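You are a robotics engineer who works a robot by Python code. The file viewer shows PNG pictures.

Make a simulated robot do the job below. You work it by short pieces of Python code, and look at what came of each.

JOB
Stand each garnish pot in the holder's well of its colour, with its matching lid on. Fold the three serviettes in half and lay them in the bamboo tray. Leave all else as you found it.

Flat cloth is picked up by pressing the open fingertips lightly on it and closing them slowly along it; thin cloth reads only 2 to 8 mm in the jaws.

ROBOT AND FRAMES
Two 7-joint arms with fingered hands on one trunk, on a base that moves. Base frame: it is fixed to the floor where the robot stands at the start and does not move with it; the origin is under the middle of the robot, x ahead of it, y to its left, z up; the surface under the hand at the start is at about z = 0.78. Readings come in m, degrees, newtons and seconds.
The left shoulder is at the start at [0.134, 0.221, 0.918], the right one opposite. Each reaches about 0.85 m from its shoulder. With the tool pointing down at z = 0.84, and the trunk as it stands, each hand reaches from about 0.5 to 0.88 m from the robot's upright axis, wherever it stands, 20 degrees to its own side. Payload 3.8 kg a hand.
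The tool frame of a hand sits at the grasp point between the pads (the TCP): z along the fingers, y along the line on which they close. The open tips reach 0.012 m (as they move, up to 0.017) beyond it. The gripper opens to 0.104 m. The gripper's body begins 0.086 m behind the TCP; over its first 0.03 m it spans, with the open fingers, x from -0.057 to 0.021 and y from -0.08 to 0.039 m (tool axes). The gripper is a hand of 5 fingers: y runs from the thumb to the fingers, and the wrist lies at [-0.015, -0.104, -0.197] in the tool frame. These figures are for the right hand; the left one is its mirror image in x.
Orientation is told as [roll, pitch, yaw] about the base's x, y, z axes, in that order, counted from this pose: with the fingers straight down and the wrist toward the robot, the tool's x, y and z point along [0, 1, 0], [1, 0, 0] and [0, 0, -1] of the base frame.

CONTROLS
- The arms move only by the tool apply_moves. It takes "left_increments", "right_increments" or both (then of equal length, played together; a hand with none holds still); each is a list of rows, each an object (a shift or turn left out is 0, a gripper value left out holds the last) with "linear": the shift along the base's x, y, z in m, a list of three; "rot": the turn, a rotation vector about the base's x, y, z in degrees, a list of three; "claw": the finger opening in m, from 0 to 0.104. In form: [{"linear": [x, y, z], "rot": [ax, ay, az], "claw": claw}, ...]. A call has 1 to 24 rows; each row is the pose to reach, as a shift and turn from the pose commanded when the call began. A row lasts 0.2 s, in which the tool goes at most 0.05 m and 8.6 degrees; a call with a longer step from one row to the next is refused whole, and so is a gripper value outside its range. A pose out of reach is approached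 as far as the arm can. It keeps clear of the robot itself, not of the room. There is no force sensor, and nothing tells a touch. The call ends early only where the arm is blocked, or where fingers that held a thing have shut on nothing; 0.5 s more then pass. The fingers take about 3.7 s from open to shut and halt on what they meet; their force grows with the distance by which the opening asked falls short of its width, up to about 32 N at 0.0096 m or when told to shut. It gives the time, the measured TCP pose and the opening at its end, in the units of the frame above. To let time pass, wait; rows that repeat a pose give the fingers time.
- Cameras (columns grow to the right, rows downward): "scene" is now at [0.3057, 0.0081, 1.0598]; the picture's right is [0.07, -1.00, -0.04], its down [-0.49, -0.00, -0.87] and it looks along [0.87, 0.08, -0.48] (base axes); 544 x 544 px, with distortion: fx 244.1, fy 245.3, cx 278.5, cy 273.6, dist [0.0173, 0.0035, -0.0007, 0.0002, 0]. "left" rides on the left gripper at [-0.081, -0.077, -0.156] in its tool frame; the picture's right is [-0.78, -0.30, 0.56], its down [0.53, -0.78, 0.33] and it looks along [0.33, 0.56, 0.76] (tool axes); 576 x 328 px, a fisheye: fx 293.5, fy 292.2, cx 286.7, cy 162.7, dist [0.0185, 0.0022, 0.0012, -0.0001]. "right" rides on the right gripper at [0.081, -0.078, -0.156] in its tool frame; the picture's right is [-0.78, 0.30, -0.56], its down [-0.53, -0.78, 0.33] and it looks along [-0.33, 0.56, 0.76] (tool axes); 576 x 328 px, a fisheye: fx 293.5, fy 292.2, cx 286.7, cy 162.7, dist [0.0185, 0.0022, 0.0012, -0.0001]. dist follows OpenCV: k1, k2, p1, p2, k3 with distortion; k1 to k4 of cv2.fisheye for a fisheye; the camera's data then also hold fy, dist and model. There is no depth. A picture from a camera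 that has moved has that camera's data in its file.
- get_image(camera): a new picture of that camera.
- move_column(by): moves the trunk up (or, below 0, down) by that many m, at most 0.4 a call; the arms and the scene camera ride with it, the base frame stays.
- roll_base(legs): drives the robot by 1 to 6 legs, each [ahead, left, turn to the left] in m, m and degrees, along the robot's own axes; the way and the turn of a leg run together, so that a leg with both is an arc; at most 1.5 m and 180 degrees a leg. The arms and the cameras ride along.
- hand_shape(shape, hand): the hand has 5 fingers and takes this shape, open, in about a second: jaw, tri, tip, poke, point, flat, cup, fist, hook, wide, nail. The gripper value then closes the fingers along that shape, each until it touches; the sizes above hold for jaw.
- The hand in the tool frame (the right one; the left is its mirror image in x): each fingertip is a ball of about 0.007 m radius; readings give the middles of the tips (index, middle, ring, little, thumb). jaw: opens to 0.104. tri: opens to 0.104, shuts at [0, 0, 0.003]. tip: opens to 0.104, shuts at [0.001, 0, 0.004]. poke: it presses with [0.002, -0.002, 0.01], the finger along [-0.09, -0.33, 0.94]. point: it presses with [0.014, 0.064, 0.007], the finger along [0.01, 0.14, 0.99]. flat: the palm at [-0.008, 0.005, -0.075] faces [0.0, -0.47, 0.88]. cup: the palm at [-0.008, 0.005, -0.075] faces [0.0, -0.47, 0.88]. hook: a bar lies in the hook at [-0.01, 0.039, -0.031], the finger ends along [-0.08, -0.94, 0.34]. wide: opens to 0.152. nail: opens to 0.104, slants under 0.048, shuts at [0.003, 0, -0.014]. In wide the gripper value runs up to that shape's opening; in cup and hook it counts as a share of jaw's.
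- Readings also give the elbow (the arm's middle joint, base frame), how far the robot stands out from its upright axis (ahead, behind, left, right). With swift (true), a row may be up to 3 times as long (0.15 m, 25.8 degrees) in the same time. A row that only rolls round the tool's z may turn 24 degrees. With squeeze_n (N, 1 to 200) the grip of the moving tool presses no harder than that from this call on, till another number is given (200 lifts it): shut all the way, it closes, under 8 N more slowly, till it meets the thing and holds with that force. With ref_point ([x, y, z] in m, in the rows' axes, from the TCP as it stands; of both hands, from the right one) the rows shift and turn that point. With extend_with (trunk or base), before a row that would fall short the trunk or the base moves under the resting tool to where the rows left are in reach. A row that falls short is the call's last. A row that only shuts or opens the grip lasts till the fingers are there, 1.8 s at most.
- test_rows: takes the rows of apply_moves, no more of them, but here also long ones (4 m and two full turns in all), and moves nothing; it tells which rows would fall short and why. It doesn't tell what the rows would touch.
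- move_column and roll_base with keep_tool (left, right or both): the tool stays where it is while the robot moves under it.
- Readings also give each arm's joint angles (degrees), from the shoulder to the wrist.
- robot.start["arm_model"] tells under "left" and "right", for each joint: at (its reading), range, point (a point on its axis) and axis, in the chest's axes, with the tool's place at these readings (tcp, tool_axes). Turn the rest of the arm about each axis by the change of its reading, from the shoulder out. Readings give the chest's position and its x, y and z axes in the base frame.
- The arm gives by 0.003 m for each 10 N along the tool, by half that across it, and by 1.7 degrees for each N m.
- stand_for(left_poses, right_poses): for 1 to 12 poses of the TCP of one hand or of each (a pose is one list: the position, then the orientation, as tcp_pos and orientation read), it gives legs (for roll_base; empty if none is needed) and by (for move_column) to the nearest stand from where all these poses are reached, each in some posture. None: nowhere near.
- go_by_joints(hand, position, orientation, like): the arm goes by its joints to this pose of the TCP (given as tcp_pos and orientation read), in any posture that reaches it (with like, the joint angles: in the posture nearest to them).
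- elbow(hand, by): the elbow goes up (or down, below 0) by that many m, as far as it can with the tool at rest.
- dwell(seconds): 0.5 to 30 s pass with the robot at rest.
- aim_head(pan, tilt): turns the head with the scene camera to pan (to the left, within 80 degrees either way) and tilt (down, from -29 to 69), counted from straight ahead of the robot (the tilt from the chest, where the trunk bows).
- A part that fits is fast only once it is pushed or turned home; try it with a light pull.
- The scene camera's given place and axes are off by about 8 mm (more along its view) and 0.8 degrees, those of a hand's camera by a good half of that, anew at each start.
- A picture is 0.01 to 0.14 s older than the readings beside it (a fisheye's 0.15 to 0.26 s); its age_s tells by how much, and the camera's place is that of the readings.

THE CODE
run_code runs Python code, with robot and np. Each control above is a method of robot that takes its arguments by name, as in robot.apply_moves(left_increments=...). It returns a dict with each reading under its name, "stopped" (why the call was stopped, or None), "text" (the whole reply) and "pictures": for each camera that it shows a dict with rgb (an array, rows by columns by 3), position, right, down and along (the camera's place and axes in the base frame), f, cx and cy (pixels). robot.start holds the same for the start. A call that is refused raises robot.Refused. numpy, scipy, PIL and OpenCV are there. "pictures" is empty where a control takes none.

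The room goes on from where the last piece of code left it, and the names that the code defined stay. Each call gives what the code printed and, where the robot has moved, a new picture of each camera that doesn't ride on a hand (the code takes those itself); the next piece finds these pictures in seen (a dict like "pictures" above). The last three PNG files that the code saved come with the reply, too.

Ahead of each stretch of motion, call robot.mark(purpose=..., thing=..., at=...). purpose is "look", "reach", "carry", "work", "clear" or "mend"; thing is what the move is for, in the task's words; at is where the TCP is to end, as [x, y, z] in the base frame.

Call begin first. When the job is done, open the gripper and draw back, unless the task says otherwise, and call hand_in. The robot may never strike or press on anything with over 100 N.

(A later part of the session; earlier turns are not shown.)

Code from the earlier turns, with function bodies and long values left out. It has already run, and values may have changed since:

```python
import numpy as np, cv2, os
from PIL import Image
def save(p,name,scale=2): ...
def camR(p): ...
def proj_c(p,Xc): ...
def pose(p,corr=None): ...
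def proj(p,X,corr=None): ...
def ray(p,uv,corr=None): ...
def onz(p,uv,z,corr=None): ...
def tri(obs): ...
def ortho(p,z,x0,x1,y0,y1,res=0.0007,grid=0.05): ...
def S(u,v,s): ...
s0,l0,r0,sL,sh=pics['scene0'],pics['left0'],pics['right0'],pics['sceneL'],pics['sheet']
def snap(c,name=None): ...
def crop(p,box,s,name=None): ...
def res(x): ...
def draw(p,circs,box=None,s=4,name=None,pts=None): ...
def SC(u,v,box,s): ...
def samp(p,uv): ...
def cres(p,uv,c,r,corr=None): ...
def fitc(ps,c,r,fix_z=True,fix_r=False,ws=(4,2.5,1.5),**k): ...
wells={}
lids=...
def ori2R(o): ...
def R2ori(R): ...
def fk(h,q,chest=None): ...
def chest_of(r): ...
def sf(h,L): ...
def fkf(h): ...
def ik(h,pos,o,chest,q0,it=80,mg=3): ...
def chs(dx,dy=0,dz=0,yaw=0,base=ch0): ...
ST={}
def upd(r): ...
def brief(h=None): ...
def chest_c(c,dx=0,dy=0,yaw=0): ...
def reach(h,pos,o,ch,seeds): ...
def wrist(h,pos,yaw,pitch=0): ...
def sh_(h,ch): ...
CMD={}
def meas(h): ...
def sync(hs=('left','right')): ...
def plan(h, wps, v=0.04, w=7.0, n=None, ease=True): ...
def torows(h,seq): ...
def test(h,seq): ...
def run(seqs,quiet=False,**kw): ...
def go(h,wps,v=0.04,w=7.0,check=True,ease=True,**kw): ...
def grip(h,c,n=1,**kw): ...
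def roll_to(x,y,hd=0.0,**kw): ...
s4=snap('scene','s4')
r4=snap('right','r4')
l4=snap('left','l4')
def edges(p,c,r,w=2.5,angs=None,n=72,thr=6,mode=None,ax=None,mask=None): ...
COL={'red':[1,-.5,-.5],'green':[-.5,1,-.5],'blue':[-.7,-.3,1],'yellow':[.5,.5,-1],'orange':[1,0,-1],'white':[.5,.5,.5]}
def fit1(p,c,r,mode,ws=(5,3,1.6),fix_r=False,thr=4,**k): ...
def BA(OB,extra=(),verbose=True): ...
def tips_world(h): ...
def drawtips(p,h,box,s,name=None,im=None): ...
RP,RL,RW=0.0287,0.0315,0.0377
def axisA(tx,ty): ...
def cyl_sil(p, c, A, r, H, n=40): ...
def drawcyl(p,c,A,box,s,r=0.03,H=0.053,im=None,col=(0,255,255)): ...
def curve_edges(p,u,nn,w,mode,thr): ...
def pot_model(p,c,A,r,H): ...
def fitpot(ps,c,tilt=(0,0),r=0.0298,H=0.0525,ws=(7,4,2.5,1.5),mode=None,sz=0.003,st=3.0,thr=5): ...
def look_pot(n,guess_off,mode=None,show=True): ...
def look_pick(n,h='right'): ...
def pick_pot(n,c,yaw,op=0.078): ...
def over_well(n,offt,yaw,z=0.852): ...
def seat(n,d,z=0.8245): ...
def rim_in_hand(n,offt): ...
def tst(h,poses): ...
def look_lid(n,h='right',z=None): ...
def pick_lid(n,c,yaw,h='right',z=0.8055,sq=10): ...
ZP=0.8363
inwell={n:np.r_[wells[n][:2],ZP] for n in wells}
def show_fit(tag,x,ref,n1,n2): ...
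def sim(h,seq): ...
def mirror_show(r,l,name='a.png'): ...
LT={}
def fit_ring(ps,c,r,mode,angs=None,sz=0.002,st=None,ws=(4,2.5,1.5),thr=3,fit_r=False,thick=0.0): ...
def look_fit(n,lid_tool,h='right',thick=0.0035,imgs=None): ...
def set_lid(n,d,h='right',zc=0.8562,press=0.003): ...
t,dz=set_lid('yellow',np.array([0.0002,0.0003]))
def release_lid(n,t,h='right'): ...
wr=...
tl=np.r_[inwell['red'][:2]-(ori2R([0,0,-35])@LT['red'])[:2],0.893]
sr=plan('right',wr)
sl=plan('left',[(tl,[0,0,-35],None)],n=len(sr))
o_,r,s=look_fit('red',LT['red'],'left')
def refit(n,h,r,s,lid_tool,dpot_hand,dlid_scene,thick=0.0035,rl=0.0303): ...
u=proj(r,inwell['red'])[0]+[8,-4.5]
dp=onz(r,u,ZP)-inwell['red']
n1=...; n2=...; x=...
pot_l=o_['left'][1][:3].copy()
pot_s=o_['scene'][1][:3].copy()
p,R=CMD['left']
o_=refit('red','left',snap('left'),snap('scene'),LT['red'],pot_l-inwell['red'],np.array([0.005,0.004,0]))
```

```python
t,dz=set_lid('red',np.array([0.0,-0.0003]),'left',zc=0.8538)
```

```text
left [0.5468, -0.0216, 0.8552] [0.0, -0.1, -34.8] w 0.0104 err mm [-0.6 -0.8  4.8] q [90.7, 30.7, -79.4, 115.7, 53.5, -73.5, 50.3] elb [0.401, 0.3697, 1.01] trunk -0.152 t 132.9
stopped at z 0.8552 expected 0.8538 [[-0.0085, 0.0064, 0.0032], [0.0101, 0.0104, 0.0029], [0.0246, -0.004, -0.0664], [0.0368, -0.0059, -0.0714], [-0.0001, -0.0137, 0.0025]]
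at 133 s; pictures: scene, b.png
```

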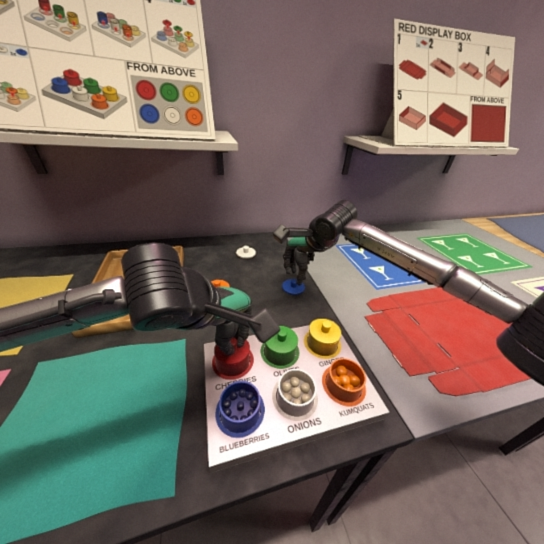

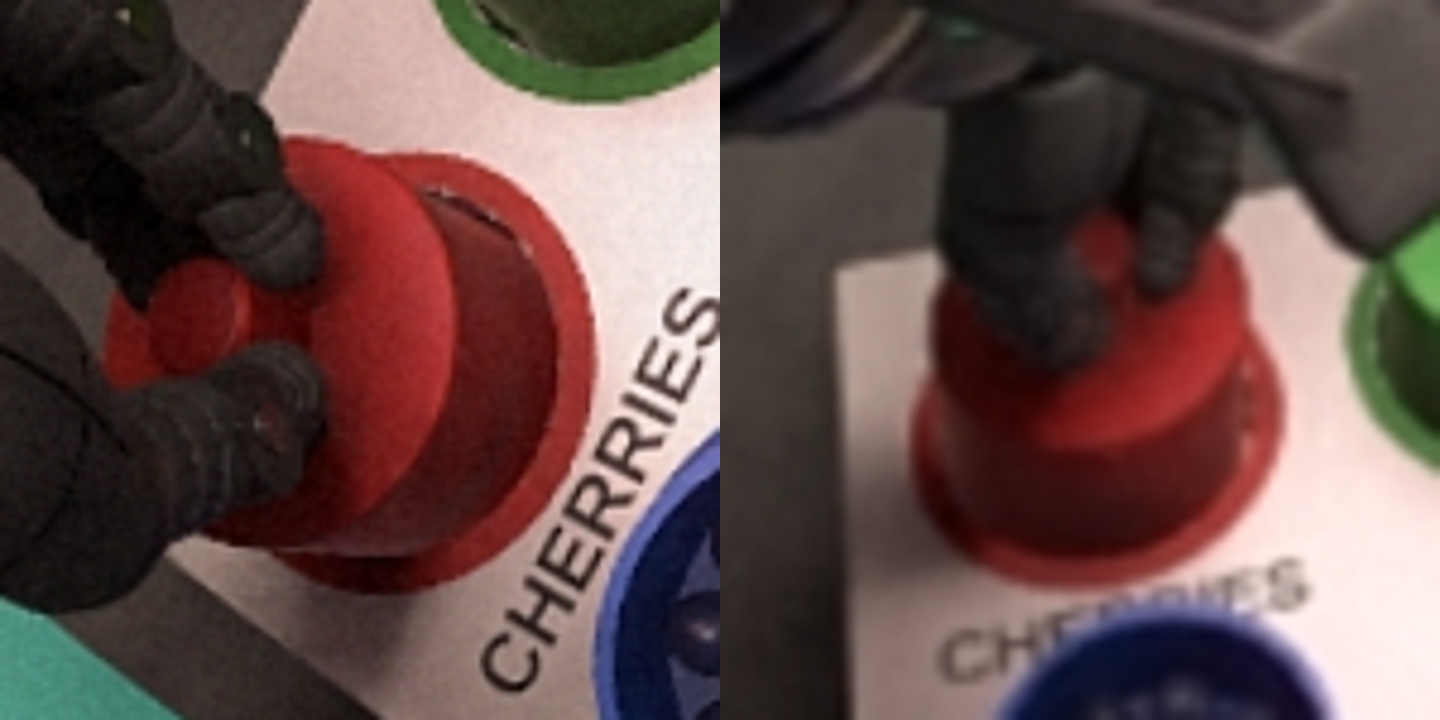

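```python
p,R=CMD['left']; CMD['left']=(p,R)
robot.mark(purpose="clear", thing="red lid", at=[0.64,0.21,0.95])
q=p+[0,0,0.0038]; run({'left':[(q,R,None),(q,R,0.032)]})
go('left',[(np.r_[t,0.882],None,0.036,0.02),([0.575,0.06,0.92],[0,0,-28],0.04,0.04),([0.64,0.21,0.95],[0,0,-10],0.04,0.04)])
robot.mark(purpose="reach", thing="blue lid", at=[0.765,-0.197,0.806])
c,r=look_lid('blue')
def pick_lid(n,c,yaw,h='right',z=0.8056,sq=10,thick=0.0035):
    sync([h]); R=ori2R([0,0,yaw]); g=np.r_[c[:2],z]-R@[-0.001,-0.0005,0]
    go(h,[(g+[0,0,0.010],[0,0,yaw],0.033,0.012),(g,None,0.029,0.007)],ease=False)
    grip(h,0.0,squeeze_n=sq); print(ST[h+'_fingertips'])
    r=snap(h); p_,R_=meas(h)
    x,n1,n2,D=fit_ring([r],np.r_[p_[:2],0.7905],0.0303,-np.array(COL[n]),sz=0.0001,ws=(7,4,2.5,1.5),thick=thick); LT[n]=R_.T@(x[:3]-p_); print(n,'in tool',np.round(LT[n]*1e3,1),n1,n2)
    draw(r,[(x[:3],x[5]),(x[:3]+[0,0,0.017],0.008)],(200,140,350,290),4,'b.png',pts=D[0][2]); return g
g=pick_lid('blue',c,6)
assert 0.006<ST['right_grip_width']<0.016
robot.mark(purpose="carry", thing="blue lid", at=[0.465,-0.017,0.856])
tb=np.r_[inwell['blue'][:2]+[-0.001,-0.001]-(ori2R([0,0,35])@LT['blue'])[:2],0.895]
go('right',[(g+[0,0,0.012],None,None,0.01),(g+[-0.02,0.012,0.06],None,None,0.025),([0.62,-0.11,0.905],[0,0,22],None,0.04),([0.52,-0.05,0.905],[0,0,32],None,0.04),(tb,[0,0,35],None,0.03)])
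r=snap('right'); s=snap('scene'); o_=refit('blue','right',r,s,LT['blue'],np.array([-0.001,-0.001,0]),np.zeros(3))
```

```text
left [0.5464, -0.0213, 0.8547] [0.0, 0.2, -34.8] w 0.0335 err mm [-1.  -0.5  0.5] q [90.7, 30.7, -79.4, 115.8, 53.7, -73.8, 50.3] elb [0.401, 0.3697, 1.01] trunk -0.152 t 134.8
left [0.6396, 0.2104, 0.9506] [-0.3, -0.2, -10.3] w 0.0397 err mm [-0.4  0.4  0.6] q [95.9, 56.7, -66.9, 109.9, 67.4, -78.4, 40.7] elb [0.3228, 0.474, 1.052] trunk -0.152 t 137.0
blue (array([ 0.7651, -0.1971,  0.7889]), np.float64(0.03135202853624986), 60) [ 1.2 -0.3  0. ]
right [0.7661, -0.1962, 0.8058] [-0.1, -0.1, 6.1] w 0.0287 err mm [ 0.6 -0.2  0.2] q [83.5, 41.9, -69.1, 76.8, -124.0, 60.1, -149.8] elb [0.3701, -0.3721, 0.993] trunk -0.152 t 138.1
right [0.7659, -0.1958, 0.8061] [-0.1, -0.2, 6.1] w 0.0084 err mm [0.4 0.2 0.5] q [83.5, 41.9, -69.1, 76.9, -124.0, 60.1, -149.8] elb [0.3701, -0.3721, 0.993] trunk -0.152 t 139.9
[[0.0086, 0.0094, 0.0041], [-0.0094, 0.0121, 0.0036], [-0.0248, -0.007, -0.0599], [-0.0357, -0.0084, -0.0662], [0.0001, -0.0133, 0.0026]]
blue in tool [-0.5 -1.1 15.5] 31 45
right [0.4648, -0.0172, 0.8951] [0.1, 0.1, 35.0] w 0.0092 err mm [ 0.5 -0.5  0.1] q [85.5, 50.6, -66.8, 140.3, -119.5, 81.0, -128.9] elb [0.345, -0.4059, 1.0109] trunk -0.152 t 143.3
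right lid [-0.5 -1.2 43.2] 36 pot [-1.5 -0.9 -0. ] 35 lid-pot [ 0.9 -0.3 43.3] view [ 0.52 -0.09]
scene lid [-0.9 -0.3 43.3] 11 pot [-0.9  0.1  0. ] 25 lid-pot [ 0.  -0.4 43.3] view [ 0.52 -0.04]
at 143 s; pictures: scene, b.png, a.png
```

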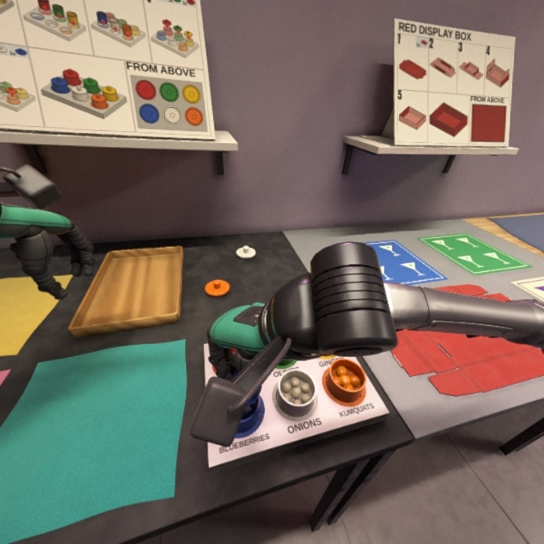

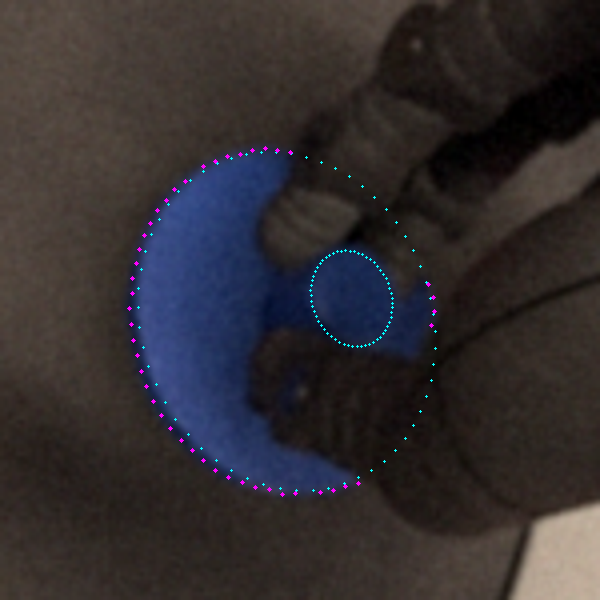

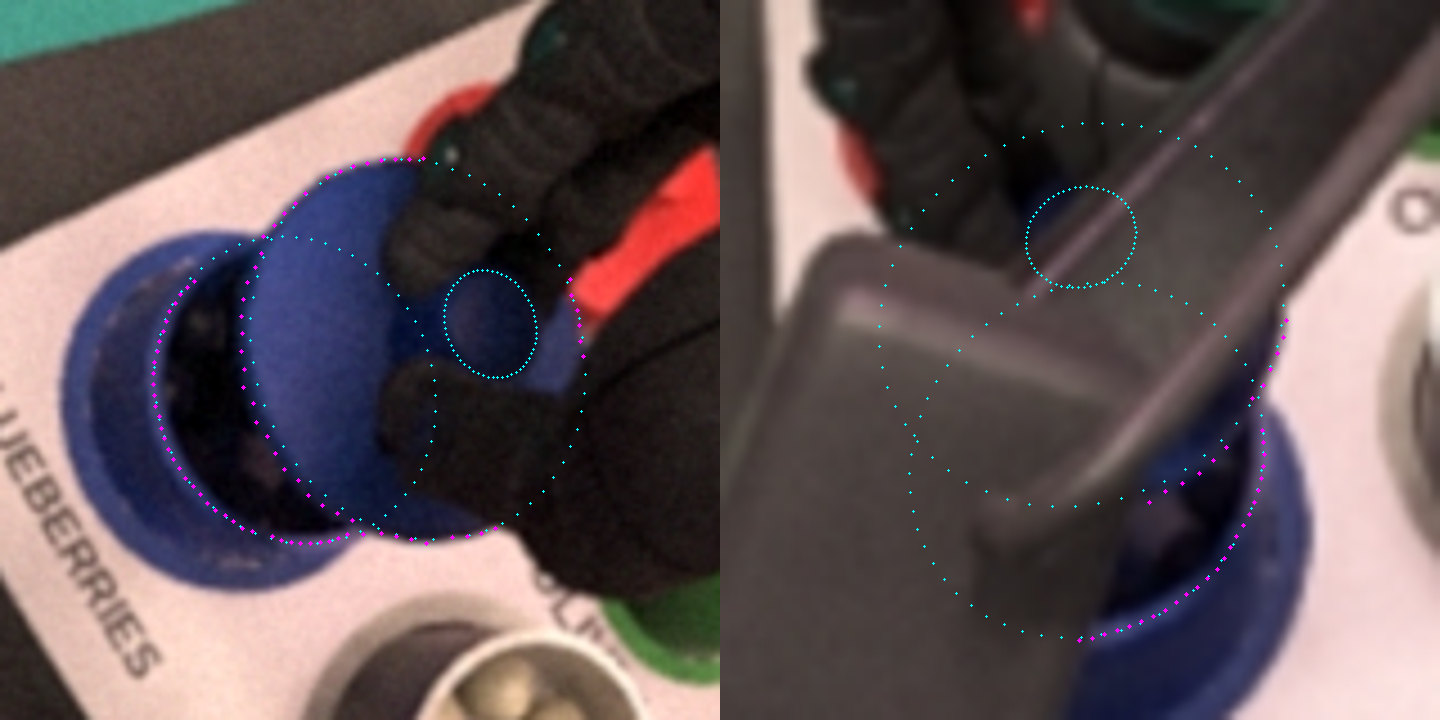

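```python
def set_lid(n,d,h='right',zc=0.8562,press=0.003):
    p,R=CMD[h]; t=p[:2]+d; e0=meas(h)[0][2]-p[2]
    robot.mark(purpose="work", thing=n+" lid (set on and press)", at=[t[0],t[1],zc])
    seq=[(np.r_[t,z-e0],R,None) for z in (zc+0.031,zc+0.019,zc+0.011,zc+0.007,zc+0.0035,zc,zc-press)]
    assert test(h,seq); run({h:seq})
    r=snap(h); s=snap('scene'); u=proj(s,inwell[n])[0].astype(int)
    Image.fromarray(np.hstack([np.array(crop(r,(185,155,335,305),4.8)),np.array(crop(s,(u[0]-40,u[1]-35,u[0]+40,u[1]+45),9))])).save('b.png')
    print('stopped at z',ST[h+'_tcp_pos'][2],'expected',zc); return t,abs(ST[h+'_tcp_pos'][2]-zc)
t,dz=set_lid('blue',np.array([-0.0006,0.0003]),zc=0.8558)
```

```text
every row is in reach
right [0.4643, -0.0163, 0.8554] [0.1, -0.1, 35.1] w 0.0086 err mm [0.6 0.1 2.7] q [80.8, 51.7, -71.3, 140.6, -127.4, 77.1, -128.5] elb [0.3359, -0.4089, 0.9949] trunk -0.152 t 145.0
stopped at z 0.8554 expected 0.8558
at 145 s; pictures: scene, b.png
```

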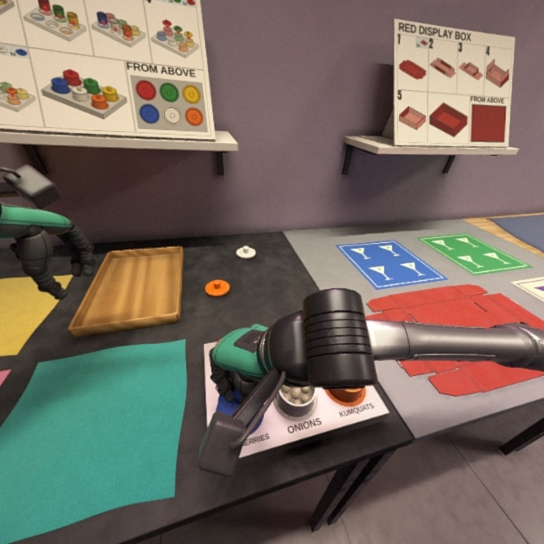

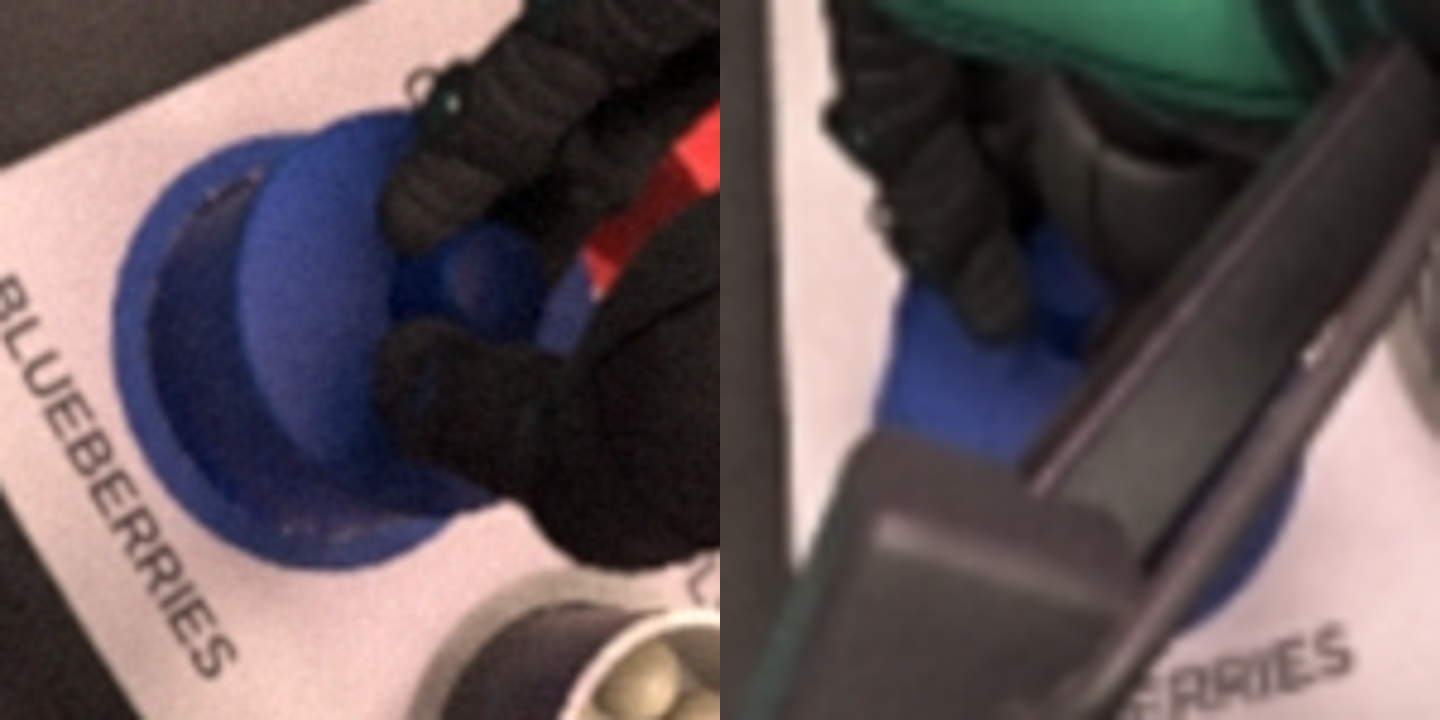

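```python
release_lid('blue',t)
robot.mark(purpose="reach", thing="orange lid", at=[0.794,0.003,0.806])
go('right',[(np.r_[t,0.884],None,0.036,0.02),([0.54,-0.012,0.902],[0,0,30],0.036,0.04),([0.76,0.002,0.87],[0,0,14],0.036,0.04),([0.794,0.003,0.832],[0,0,12],0.036,0.02)])
c,r=look_lid('orange')
g=pick_lid('orange',c,12)
assert 0.006<ST['right_grip_width']<0.016
robot.mark(purpose="carry", thing="orange lid", at=[0.470,-0.196,0.856])
tb=np.r_[inwell['orange'][:2]+[-0.0005,-0.001]-(ori2R([0,0,30])@LT['orange'])[:2],0.895]
go('right',[(g+[0,0,0.012],None,None,0.01),(g+[-0.025,-0.012,0.06],None,None,0.025),([0.63,-0.095,0.905],[0,0,22],None,0.04),([0.52,-0.165,0.905],[0,0,28],None,0.04),(tb,[0,0,30],None,0.03)])
r=snap('right'); s=snap('scene'); o_=refit('orange','right',r,s,LT['orange'],np.array([-0.001,-0.001,0]),np.zeros(3))
```

```text
right [0.4643, -0.0164, 0.8555] [0.1, 0.1, 35.0] w 0.0342 err mm [0.6 0.  0.6] q [80.9, 51.6, -71.2, 140.5, -127.2, 77.3, -128.5] elb [0.3359, -0.4089, 0.9949] trunk -0.152 t 146.9
right [0.794, 0.003, 0.8316] [0.0, 0.3, 11.9] w 0.0345 err mm [ 0.   0.  -0.4] q [91.8, 11.9, -73.6, 55.4, -127.0, 62.9, -146.5] elb [0.431, -0.229, 1.0129] trunk -0.152 t 150.1
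orange (array([0.7939, 0.0028, 0.7889]), np.float64(0.03127319083743411), 61) [ 0.9 -0.7  0. ]
right [0.7943, 0.0039, 0.8061] [0.2, -0.4, 11.9] w 0.029 err mm [0.1 0.  0.5] q [89.6, 11.9, -74.7, 55.1, -128.4, 59.7, -145.3] elb [0.429, -0.2287, 1.002] trunk -0.152 t 151.2
right [0.7943, 0.0039, 0.8061] [0.2, -0.4, 11.9] w 0.0097 err mm [0.1 0.  0.5] q [89.7, 11.9, -74.7, 55.1, -128.4, 59.8, -145.3] elb [0.429, -0.2287, 1.002] trunk -0.152 t 152.9
[[0.0092, 0.0087, 0.0043], [-0.0094, 0.0112, 0.0043], [-0.0251, -0.0065, -0.0599], [-0.036, -0.0079, -0.0657], [-0.0006, -0.0138, 0.003]]
orange in tool [-0.7 -1.3 15.5] 23 45
right [0.4703, -0.1953, 0.8951] [0.1, -0.3, 29.9] w 0.0107 err mm [0.3 0.3 0.1] q [79.3, 95.3, -59.7, 143.8, -98.0, 56.8, -156.3] elb [0.151, -0.491, 1.0788] trunk -0.152 t 156.2
right lid [ 0.4 -0.7 43.3] 25 pot [-0.9 -0.1 -0. ] 33 lid-pot [ 1.3 -0.6 43.3] view [ 0.51 -0.14]
scene lid [ 1.2 -0.8 43.2] 40 pot [-0.   0.5  0. ] 41 lid-pot [ 1.2 -1.4 43.2] view [ 0.53 -0.53]
at 156 s; pictures: scene, b.png, a.png
```

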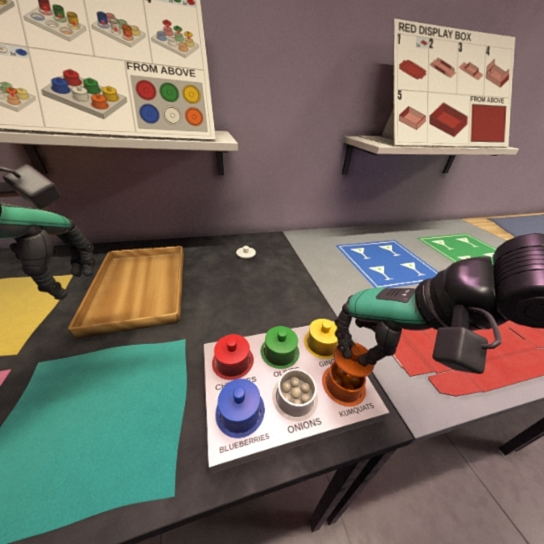

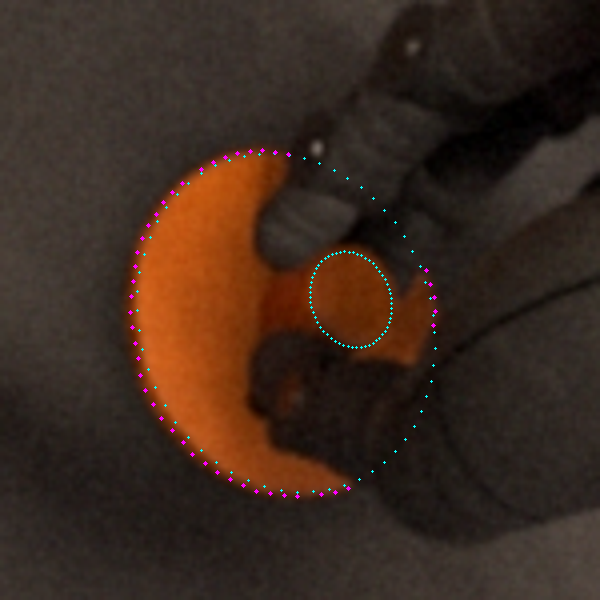

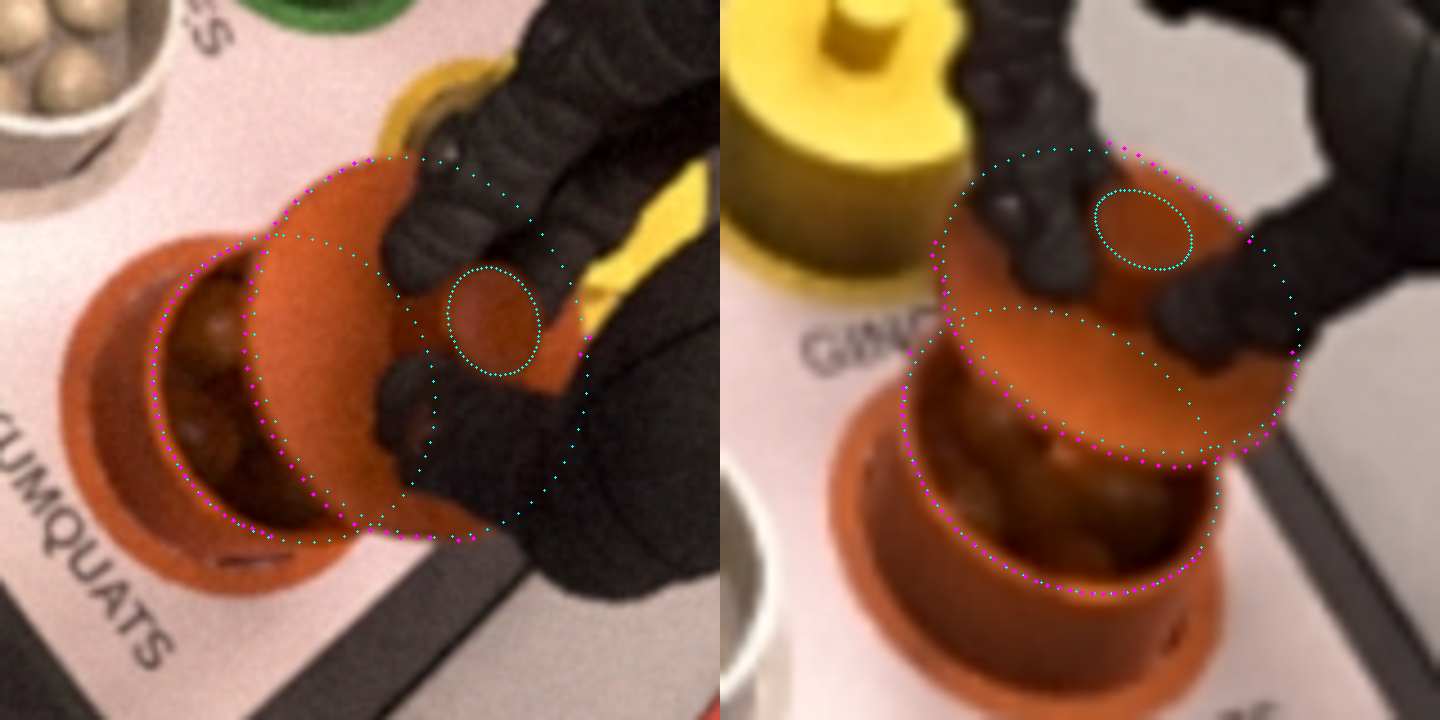

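```python
def set_lid(n,d,h='right',zc=0.8562,press=0.003,yaw=None):
    p,R=CMD[h]; t=p[:2]+d; e0=meas(h)[0][2]-p[2]
    if yaw is not None: R=ori2R([0,0,yaw])
    robot.mark(purpose="work", thing=n+" lid (set on and press)", at=[t[0],t[1],zc])
    seq=[(np.r_[t,z-e0],R,None) for z in (zc+0.031,zc+0.019,zc+0.011,zc+0.007,zc+0.0035,zc,zc-press)]
    assert test(h,seq); run({h:seq})
    r=snap(h); s=snap('scene'); u=proj(s,inwell[n])[0].astype(int)
    Image.fromarray(np.hstack([np.array(crop(r,(185,155,335,305),4.8)),np.array(crop(s,(u[0]-40,u[1]-35,u[0]+40,u[1]+45),9))])).save('b.png')
    print('stopped at z',ST[h+'_tcp_pos'][2],'expected',zc); return t,abs(ST[h+'_tcp_pos'][2]-zc)
t,dz=set_lid('orange',np.array([-0.001,0.0008]),zc=0.8558,yaw=33)
```

```text
every row is in reach
right [0.4694, -0.1947, 0.8555] [0.0, -0.3, 32.8] w 0.0108 err mm [0.4 0.1 2.8] q [74.2, 95.3, -64.0, 143.2, -103.8, 50.2, -159.0] elb [0.1521, -0.4921, 1.0772] trunk -0.152 t 157.9
stopped at z 0.8555 expected 0.8558
at 158 s; pictures: scene, b.png
```

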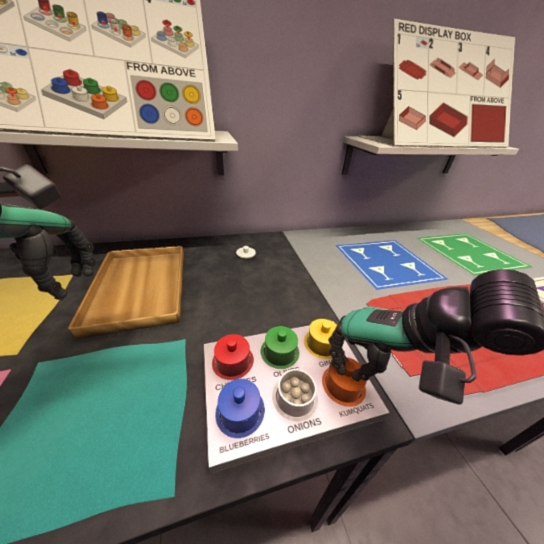

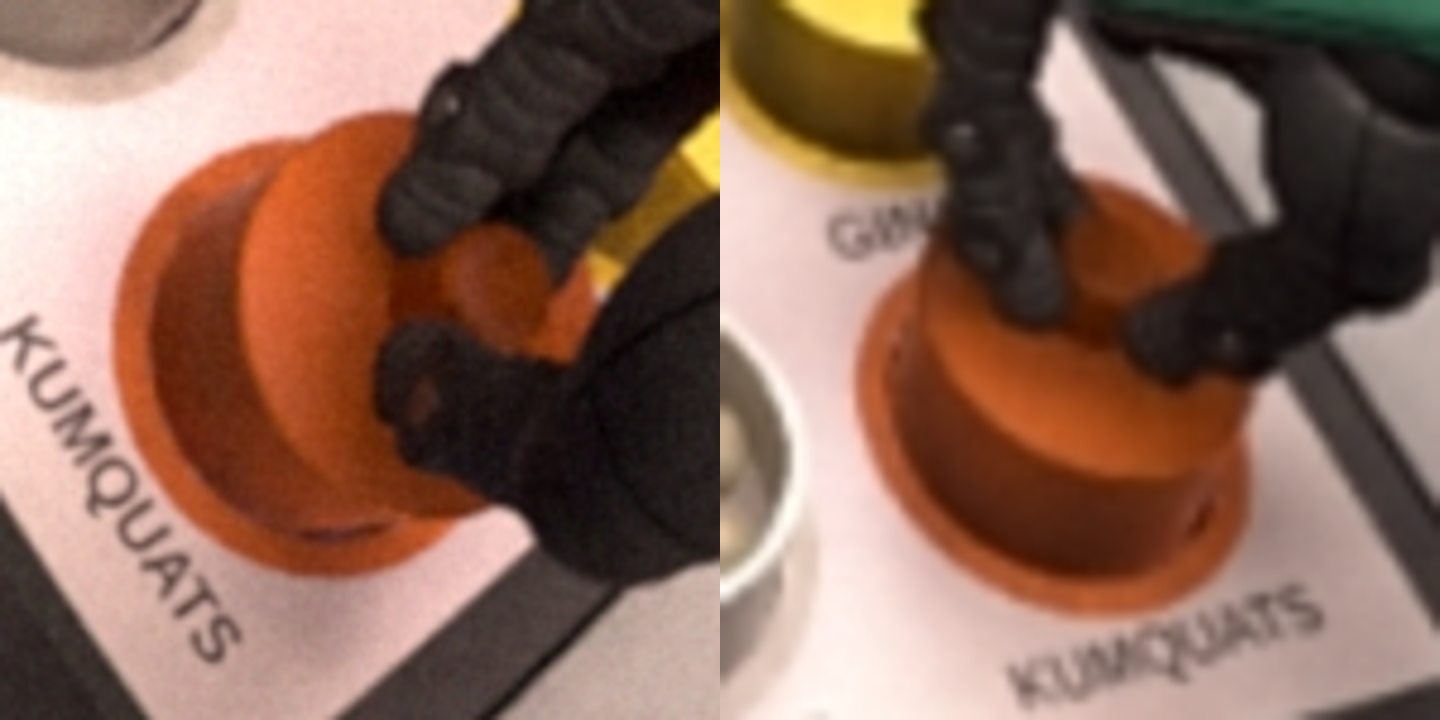

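```python
release_lid('orange',t)
robot.mark(purpose="reach", thing="white lid", at=[0.961,-0.095,0.806])
go('right',[(np.r_[t,0.884],None,0.036,0.02),([0.54,-0.175,0.902],[0,0,26],0.036,0.04),([0.74,-0.12,0.885],[0,0,4],0.036,0.04)])
roll_to(0.195,0.042,ST['robot x, y, heading'][2])
go('right',[([0.94,-0.096,0.855],[0,0,0],0.036,0.03),([0.962,-0.095,0.832],[0,0,0],0.036,0.02)])
c,r=look_lid('white')
g=pick_lid('white',c,0,thick=0.002)
```

```text
right [0.4691, -0.1949, 0.8559] [0.1, -0.2, 32.8] w 0.0331 err mm [ 0.1 -0.1  1. ] q [74.3, 95.3, -63.9, 143.2, -103.6, 50.5, -159.0] elb [0.1521, -0.4921, 1.0772] trunk -0.152 t 159.8
right [0.74, -0.1201, 0.8857] [0.3, -0.1, 4.2] w 0.036 err mm [ 0.  -0.1  0.7] q [90.2, 37.2, -67.9, 85.6, -126.3, 74.3, -138.1] elb [0.3899, -0.3519, 1.0169] trunk -0.152 t 162.4
left [0.7712, 0.2245, 0.9493] [-0.1, -0.1, -10.1] w 0.0397 tri q [96.9, 56.8, -68.2, 110.0, 67.3, -78.2, 41.6] elb [0.455, 0.4899, 1.054]
right [0.8702, -0.1057, 0.8848] [0.3, -0.1, 3.9] w 0.036 tri q [90.2, 37.2, -67.9, 85.7, -126.4, 74.2, -138.1] elb [0.5179, -0.3359, 1.017]
base [0.1939, 0.0381, 0.2] chest [0.2353, 0.0393, 1.0741] pitch 13.9 trunk [-0.152, 0.304] out [0.74, 0.36, 0.53, 0.45] t 164.5 stopped None
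right [0.9609, -0.0957, 0.8322] [-0.2, -0.1, 0.1] w 0.036 err mm [-1.1 -0.7  0.2] q [92.0, 17.9, -70.8, 49.5, -128.1, 62.1, -147.0] elb [0.5549, -0.2449, 1.0159] trunk -0.152 t 166.2
white (array([ 0.9619, -0.0948,  0.7889]), np.float64(0.03150642116305068), 62) [1.9 0.5 0. ]
right [0.9629, -0.0933, 0.8063] [-0.2, -0.1, 0.1] w 0.0286 err mm [0.5 0.5 0.7] q [90.2, 16.6, -71.7, 46.8, -128.7, 59.0, -146.9] elb [0.5551, -0.2379, 1.006] trunk -0.152 t 167.3
right [0.9627, -0.0932, 0.8066] [-0.2, -0.1, 0.1] w 0.0085 err mm [0.3 0.6 1. ] q [90.2, 16.6, -71.7, 46.9, -128.7, 59.1, -146.9] elb [0.5551, -0.2379, 1.006] trunk -0.152 t 169.0
[[0.0093, 0.0082, 0.0041], [-0.0095, 0.0106, 0.0037], [-0.0251, -0.0073, -0.0612], [-0.0359, -0.0082, -0.0662], [0.0004, -0.0138, 0.0028]]
white in tool [-1.  -2.2 16.1] 24 33
at 169 s; pictures: scene, a.png, b.png
```

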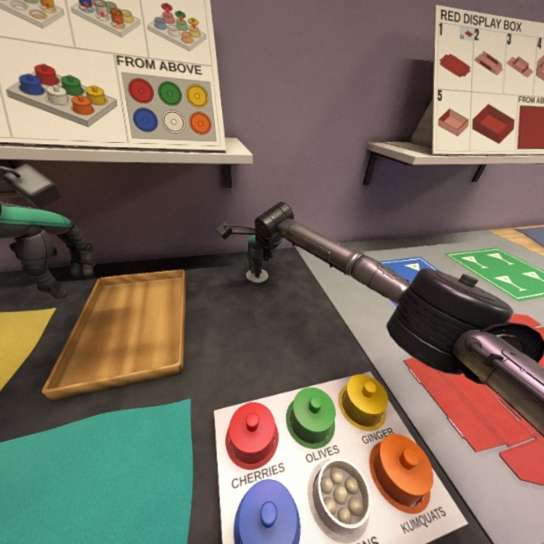

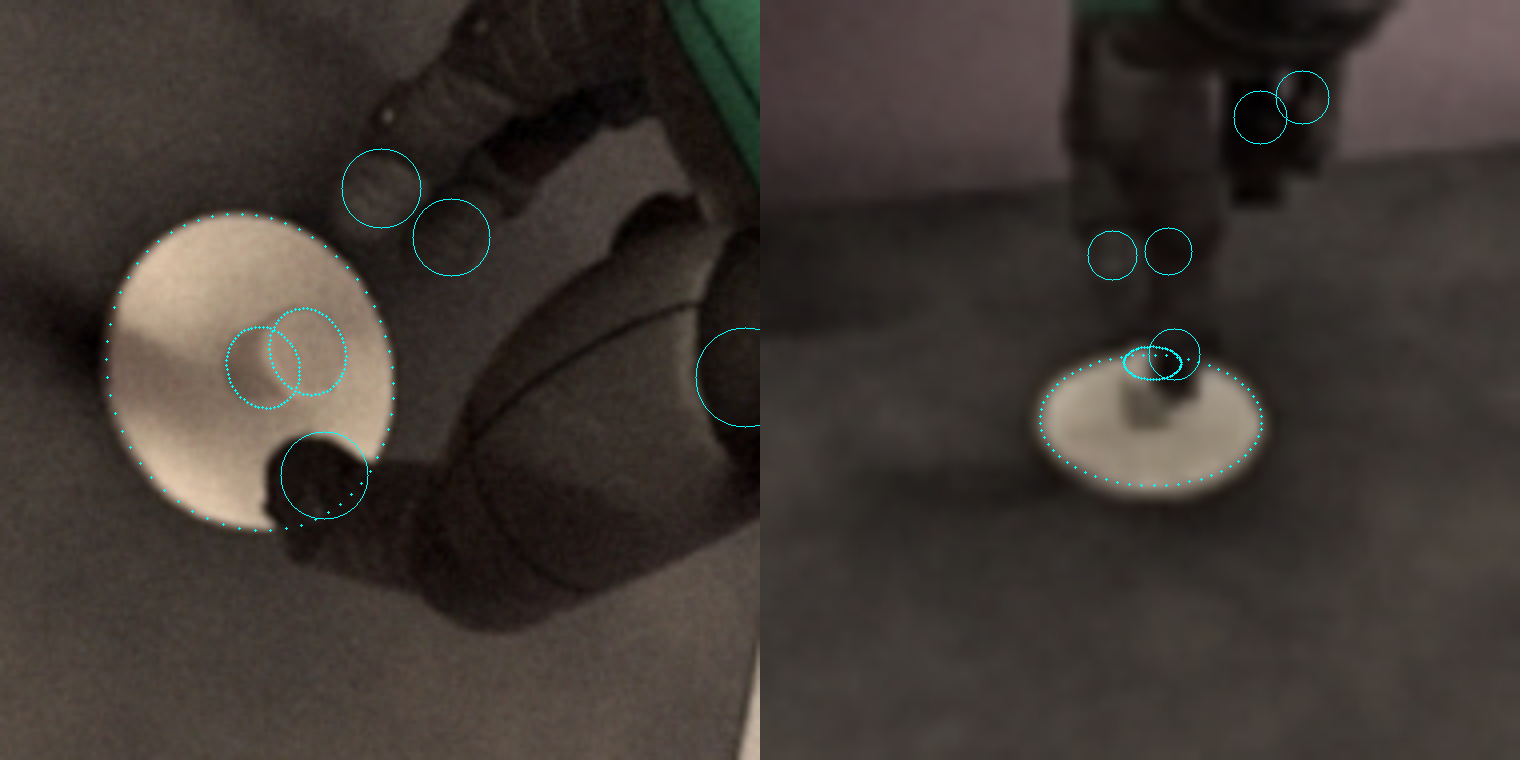

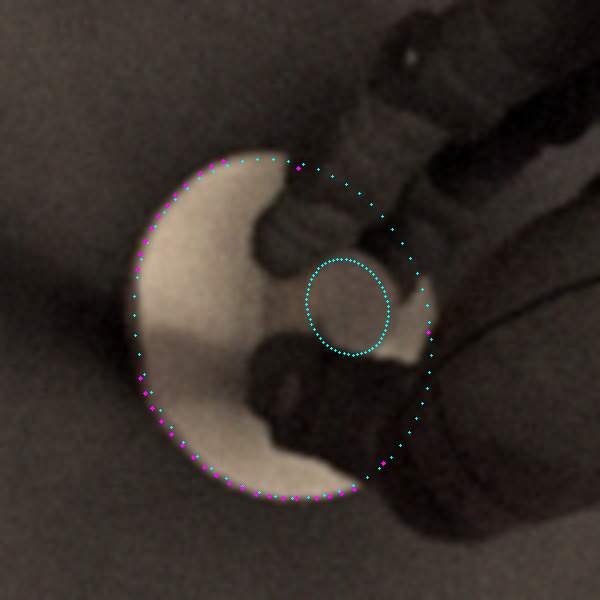

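```python
LT['white']=np.array([-0.0006,-0.0015,0.0158])
robot.mark(purpose="carry", thing="white lid", at=[0.467,-0.106,0.856])
go('right',[(g+[0,0,0.012],None,None,0.01),(g+[-0.03,0.0,0.05],None,None,0.025),([0.76,-0.09,0.895],[0,0,20],None,0.04),([0.610,-0.086,0.897],[0,0,38],None,0.04)])
roll_to(ST['robot x, y, heading'][0]-0.143,ST['robot x, y, heading'][1]-0.02,ST['robot x, y, heading'][2])
r=snap('right'); s=snap('scene'); o_=refit('white','right',r,s,LT['white'],np.array([-0.001,-0.001,0]),np.zeros(3),thick=0.001)
```

```text
right [0.6099, -0.0858, 0.8972] [0.1, -0.1, 37.8] w 0.0075 err mm [-0.1  0.2  0.2] q [80.7, 71.1, -59.9, 140.8, -107.3, 68.6, -148.0] elb [0.388, -0.4502, 1.033] trunk -0.152 t 172.0
left [0.628, 0.2046, 0.9493] [-0.1, -0.1, -10.1] w 0.0397 tri q [96.9, 56.8, -68.2, 109.9, 67.3, -78.2, 41.6] elb [0.3121, 0.47, 1.054]
right [0.4679, -0.1056, 0.8965] [0.3, 0.1, 37.8] w 0.0075 tri q [80.7, 71.0, -59.9, 140.6, -107.1, 68.7, -148.0] elb [0.246, -0.4689, 1.0319]
base [0.0508, 0.0218, 0.3] chest [0.0918, 0.0194, 1.0746] pitch 13.9 trunk [-0.153, 0.304] out [0.64, 0.36, 0.53, 0.56] t 174.0 stopped None
right lid [-2.1  0.2 44.4] 26 pot [-0.7 -0.6 -0. ] 39 lid-pot [-1.4  0.8 44.4] view [ 0.52 -0.07]
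scene lid [-0.1  0.1 44.4] 40 pot [-0.2  0.1  0. ] 44 lid-pot [ 0.1 -0.  44.4] view [ 0.56 -0.27]
at 174 s; pictures: scene, a.png
```

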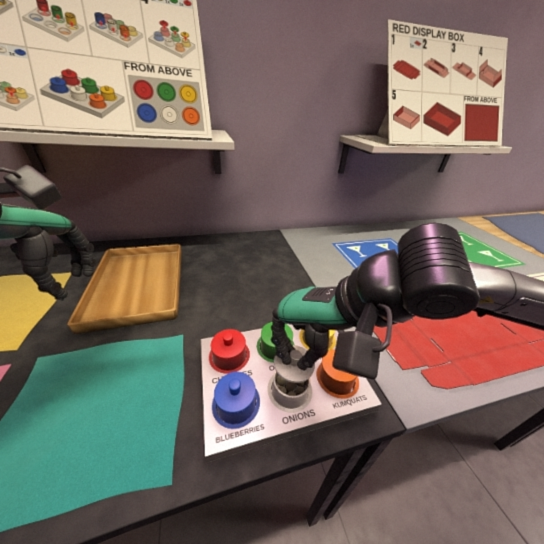

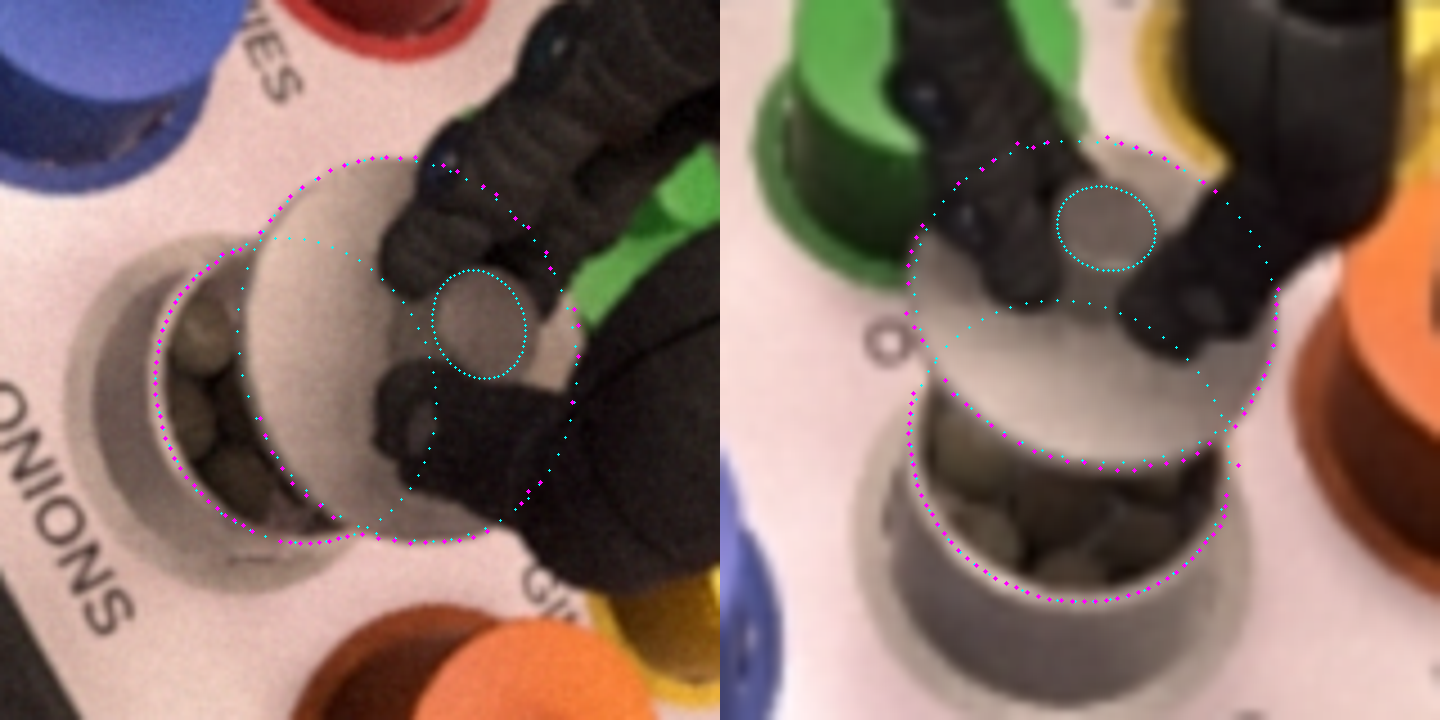

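```python
t,dz=set_lid('white',np.array([0.0,-0.0003]),zc=0.856)
```

```text
every row is in reach
right [0.4673, -0.1063, 0.8557] [0.2, 0.0, 37.8] w 0.0076 err mm [-0.6 -0.4  2.7] q [75.2, 71.8, -63.6, 140.8, -114.8, 63.9, -147.6] elb [0.239, -0.471, 1.022] trunk -0.153 t 175.9
stopped at z 0.8557 expected 0.856
at 176 s; pictures: scene, b.png
```

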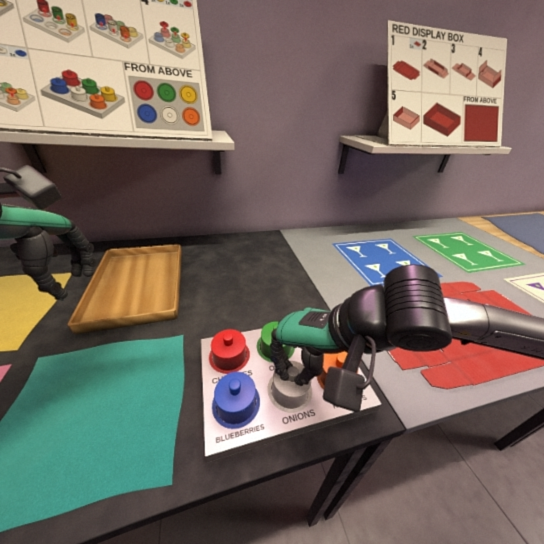

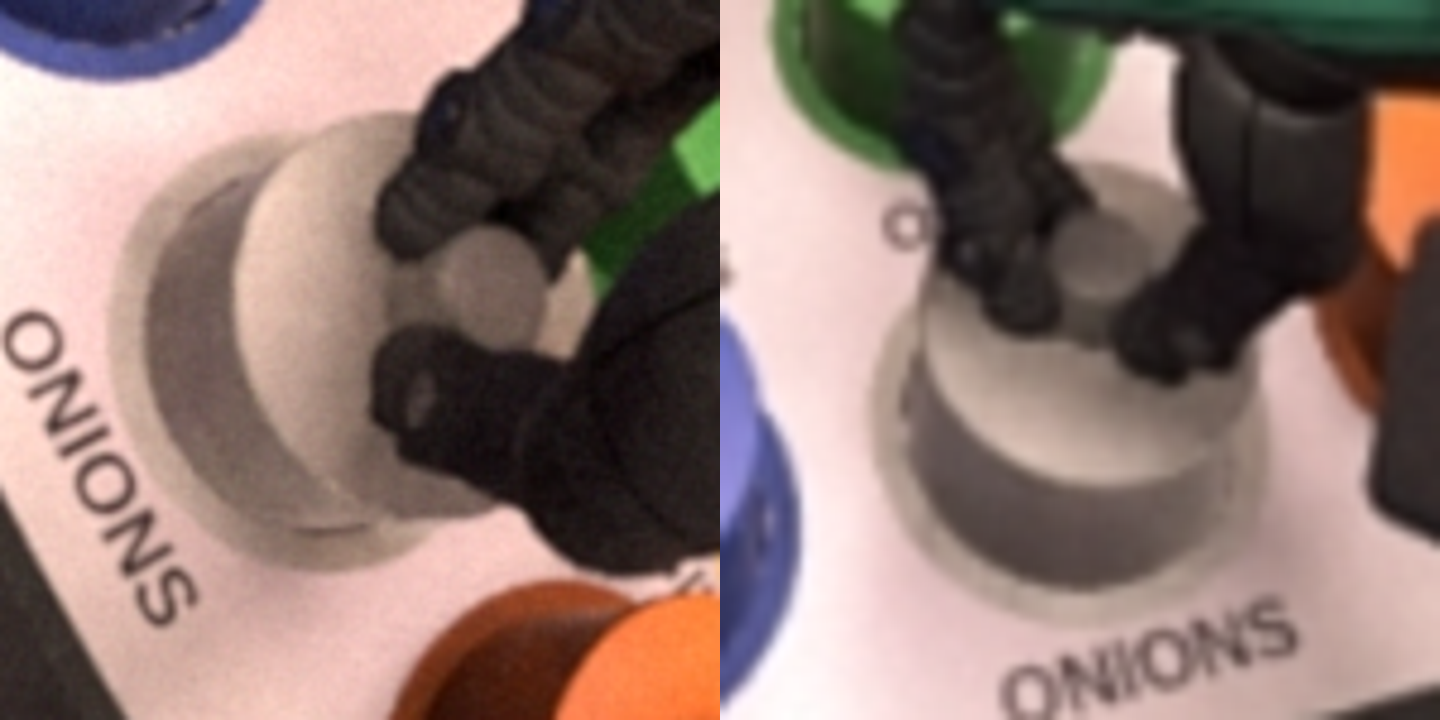

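```python
release_lid('white',t)
go('right',[(np.r_[t,0.884],None,0.036,0.02),([0.52,-0.09,0.925],[0,0,32],0.04,0.035)])
robot.mark(purpose="look", thing="serviettes and bamboo tray", at=[0.52,-0.09,0.925])
upd(robot.aim_head(pan=25,tilt=30))
sC=snap('scene','sC'); lC=snap('left','lC'); save(sC,'a.png',2)
ZT=0.782
Image.fromarray(ortho(sC,ZT,0.33,1.08,-0.1,0.68,0.0007)).save('b.png')
Image.fromarray(ortho(l4,ZT,0.33,1.08,-0.1,0.68,0.0007)).save('c.png')
print('tray corners (rim)')
for nm,obs in dict(nl=[(s4,S(93,796,2)),(l4,S(729,449,2)),(s0,S(385,720,2.5))],nr=[(s4,S(372,738,2)),(l4,S(919,329,2)),(r4,S(95,383,2)),(s0,S(641,722,2.5))],fl=[(s4,S(203,561,2)),(l4,S(612,221,2)),(r4,S(149,14,2))],fr=[(s4,S(375,546,2)),(l4,S(753,118,2)),(r4,S(305,114,2))]).items(): print(nm,tri(obs))
```

```text
right [0.4672, -0.1064, 0.8558] [0.3, 0.1, 37.8] w 0.0338 err mm [-0.7 -0.5  0.6] q [75.3, 71.9, -63.5, 140.8, -114.7, 63.9, -147.6] elb [0.239, -0.471, 1.022] trunk -0.153 t 177.7
right [0.5195, -0.0898, 0.9262] [0.0, -0.2, 32.2] w 0.0396 err mm [-0.5  0.2  1.2] q [85.1, 59.2, -59.2, 130.1, -109.6, 76.9, -144.2] elb [0.2969, -0.4391, 1.025] trunk -0.153 t 179.2
tray corners (rim)
nl (array([0.6889, 0.2838, 0.8092]), [[1.6, -1.3], [-0.3, 1.1], [-0.0, 0.0]])
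nr (array([0.696 , 0.0904, 0.8057]), [[-1.0, -0.1], [0.4, -0.5], [1.8, 1.5], [-1.4, -0.1]])
fl (array([0.9769, 0.2906, 0.8156]), [[1.2, -0.3], [-0.5, 0.5], [-0.5, -0.0]])
fr (array([0.9854, 0.0977, 0.8108]), [[0.1, -0.4], [-0.4, 0.3], [-0.0, 0.7]])
at 181 s; pictures: scene, a.png, b.png, c.png
```

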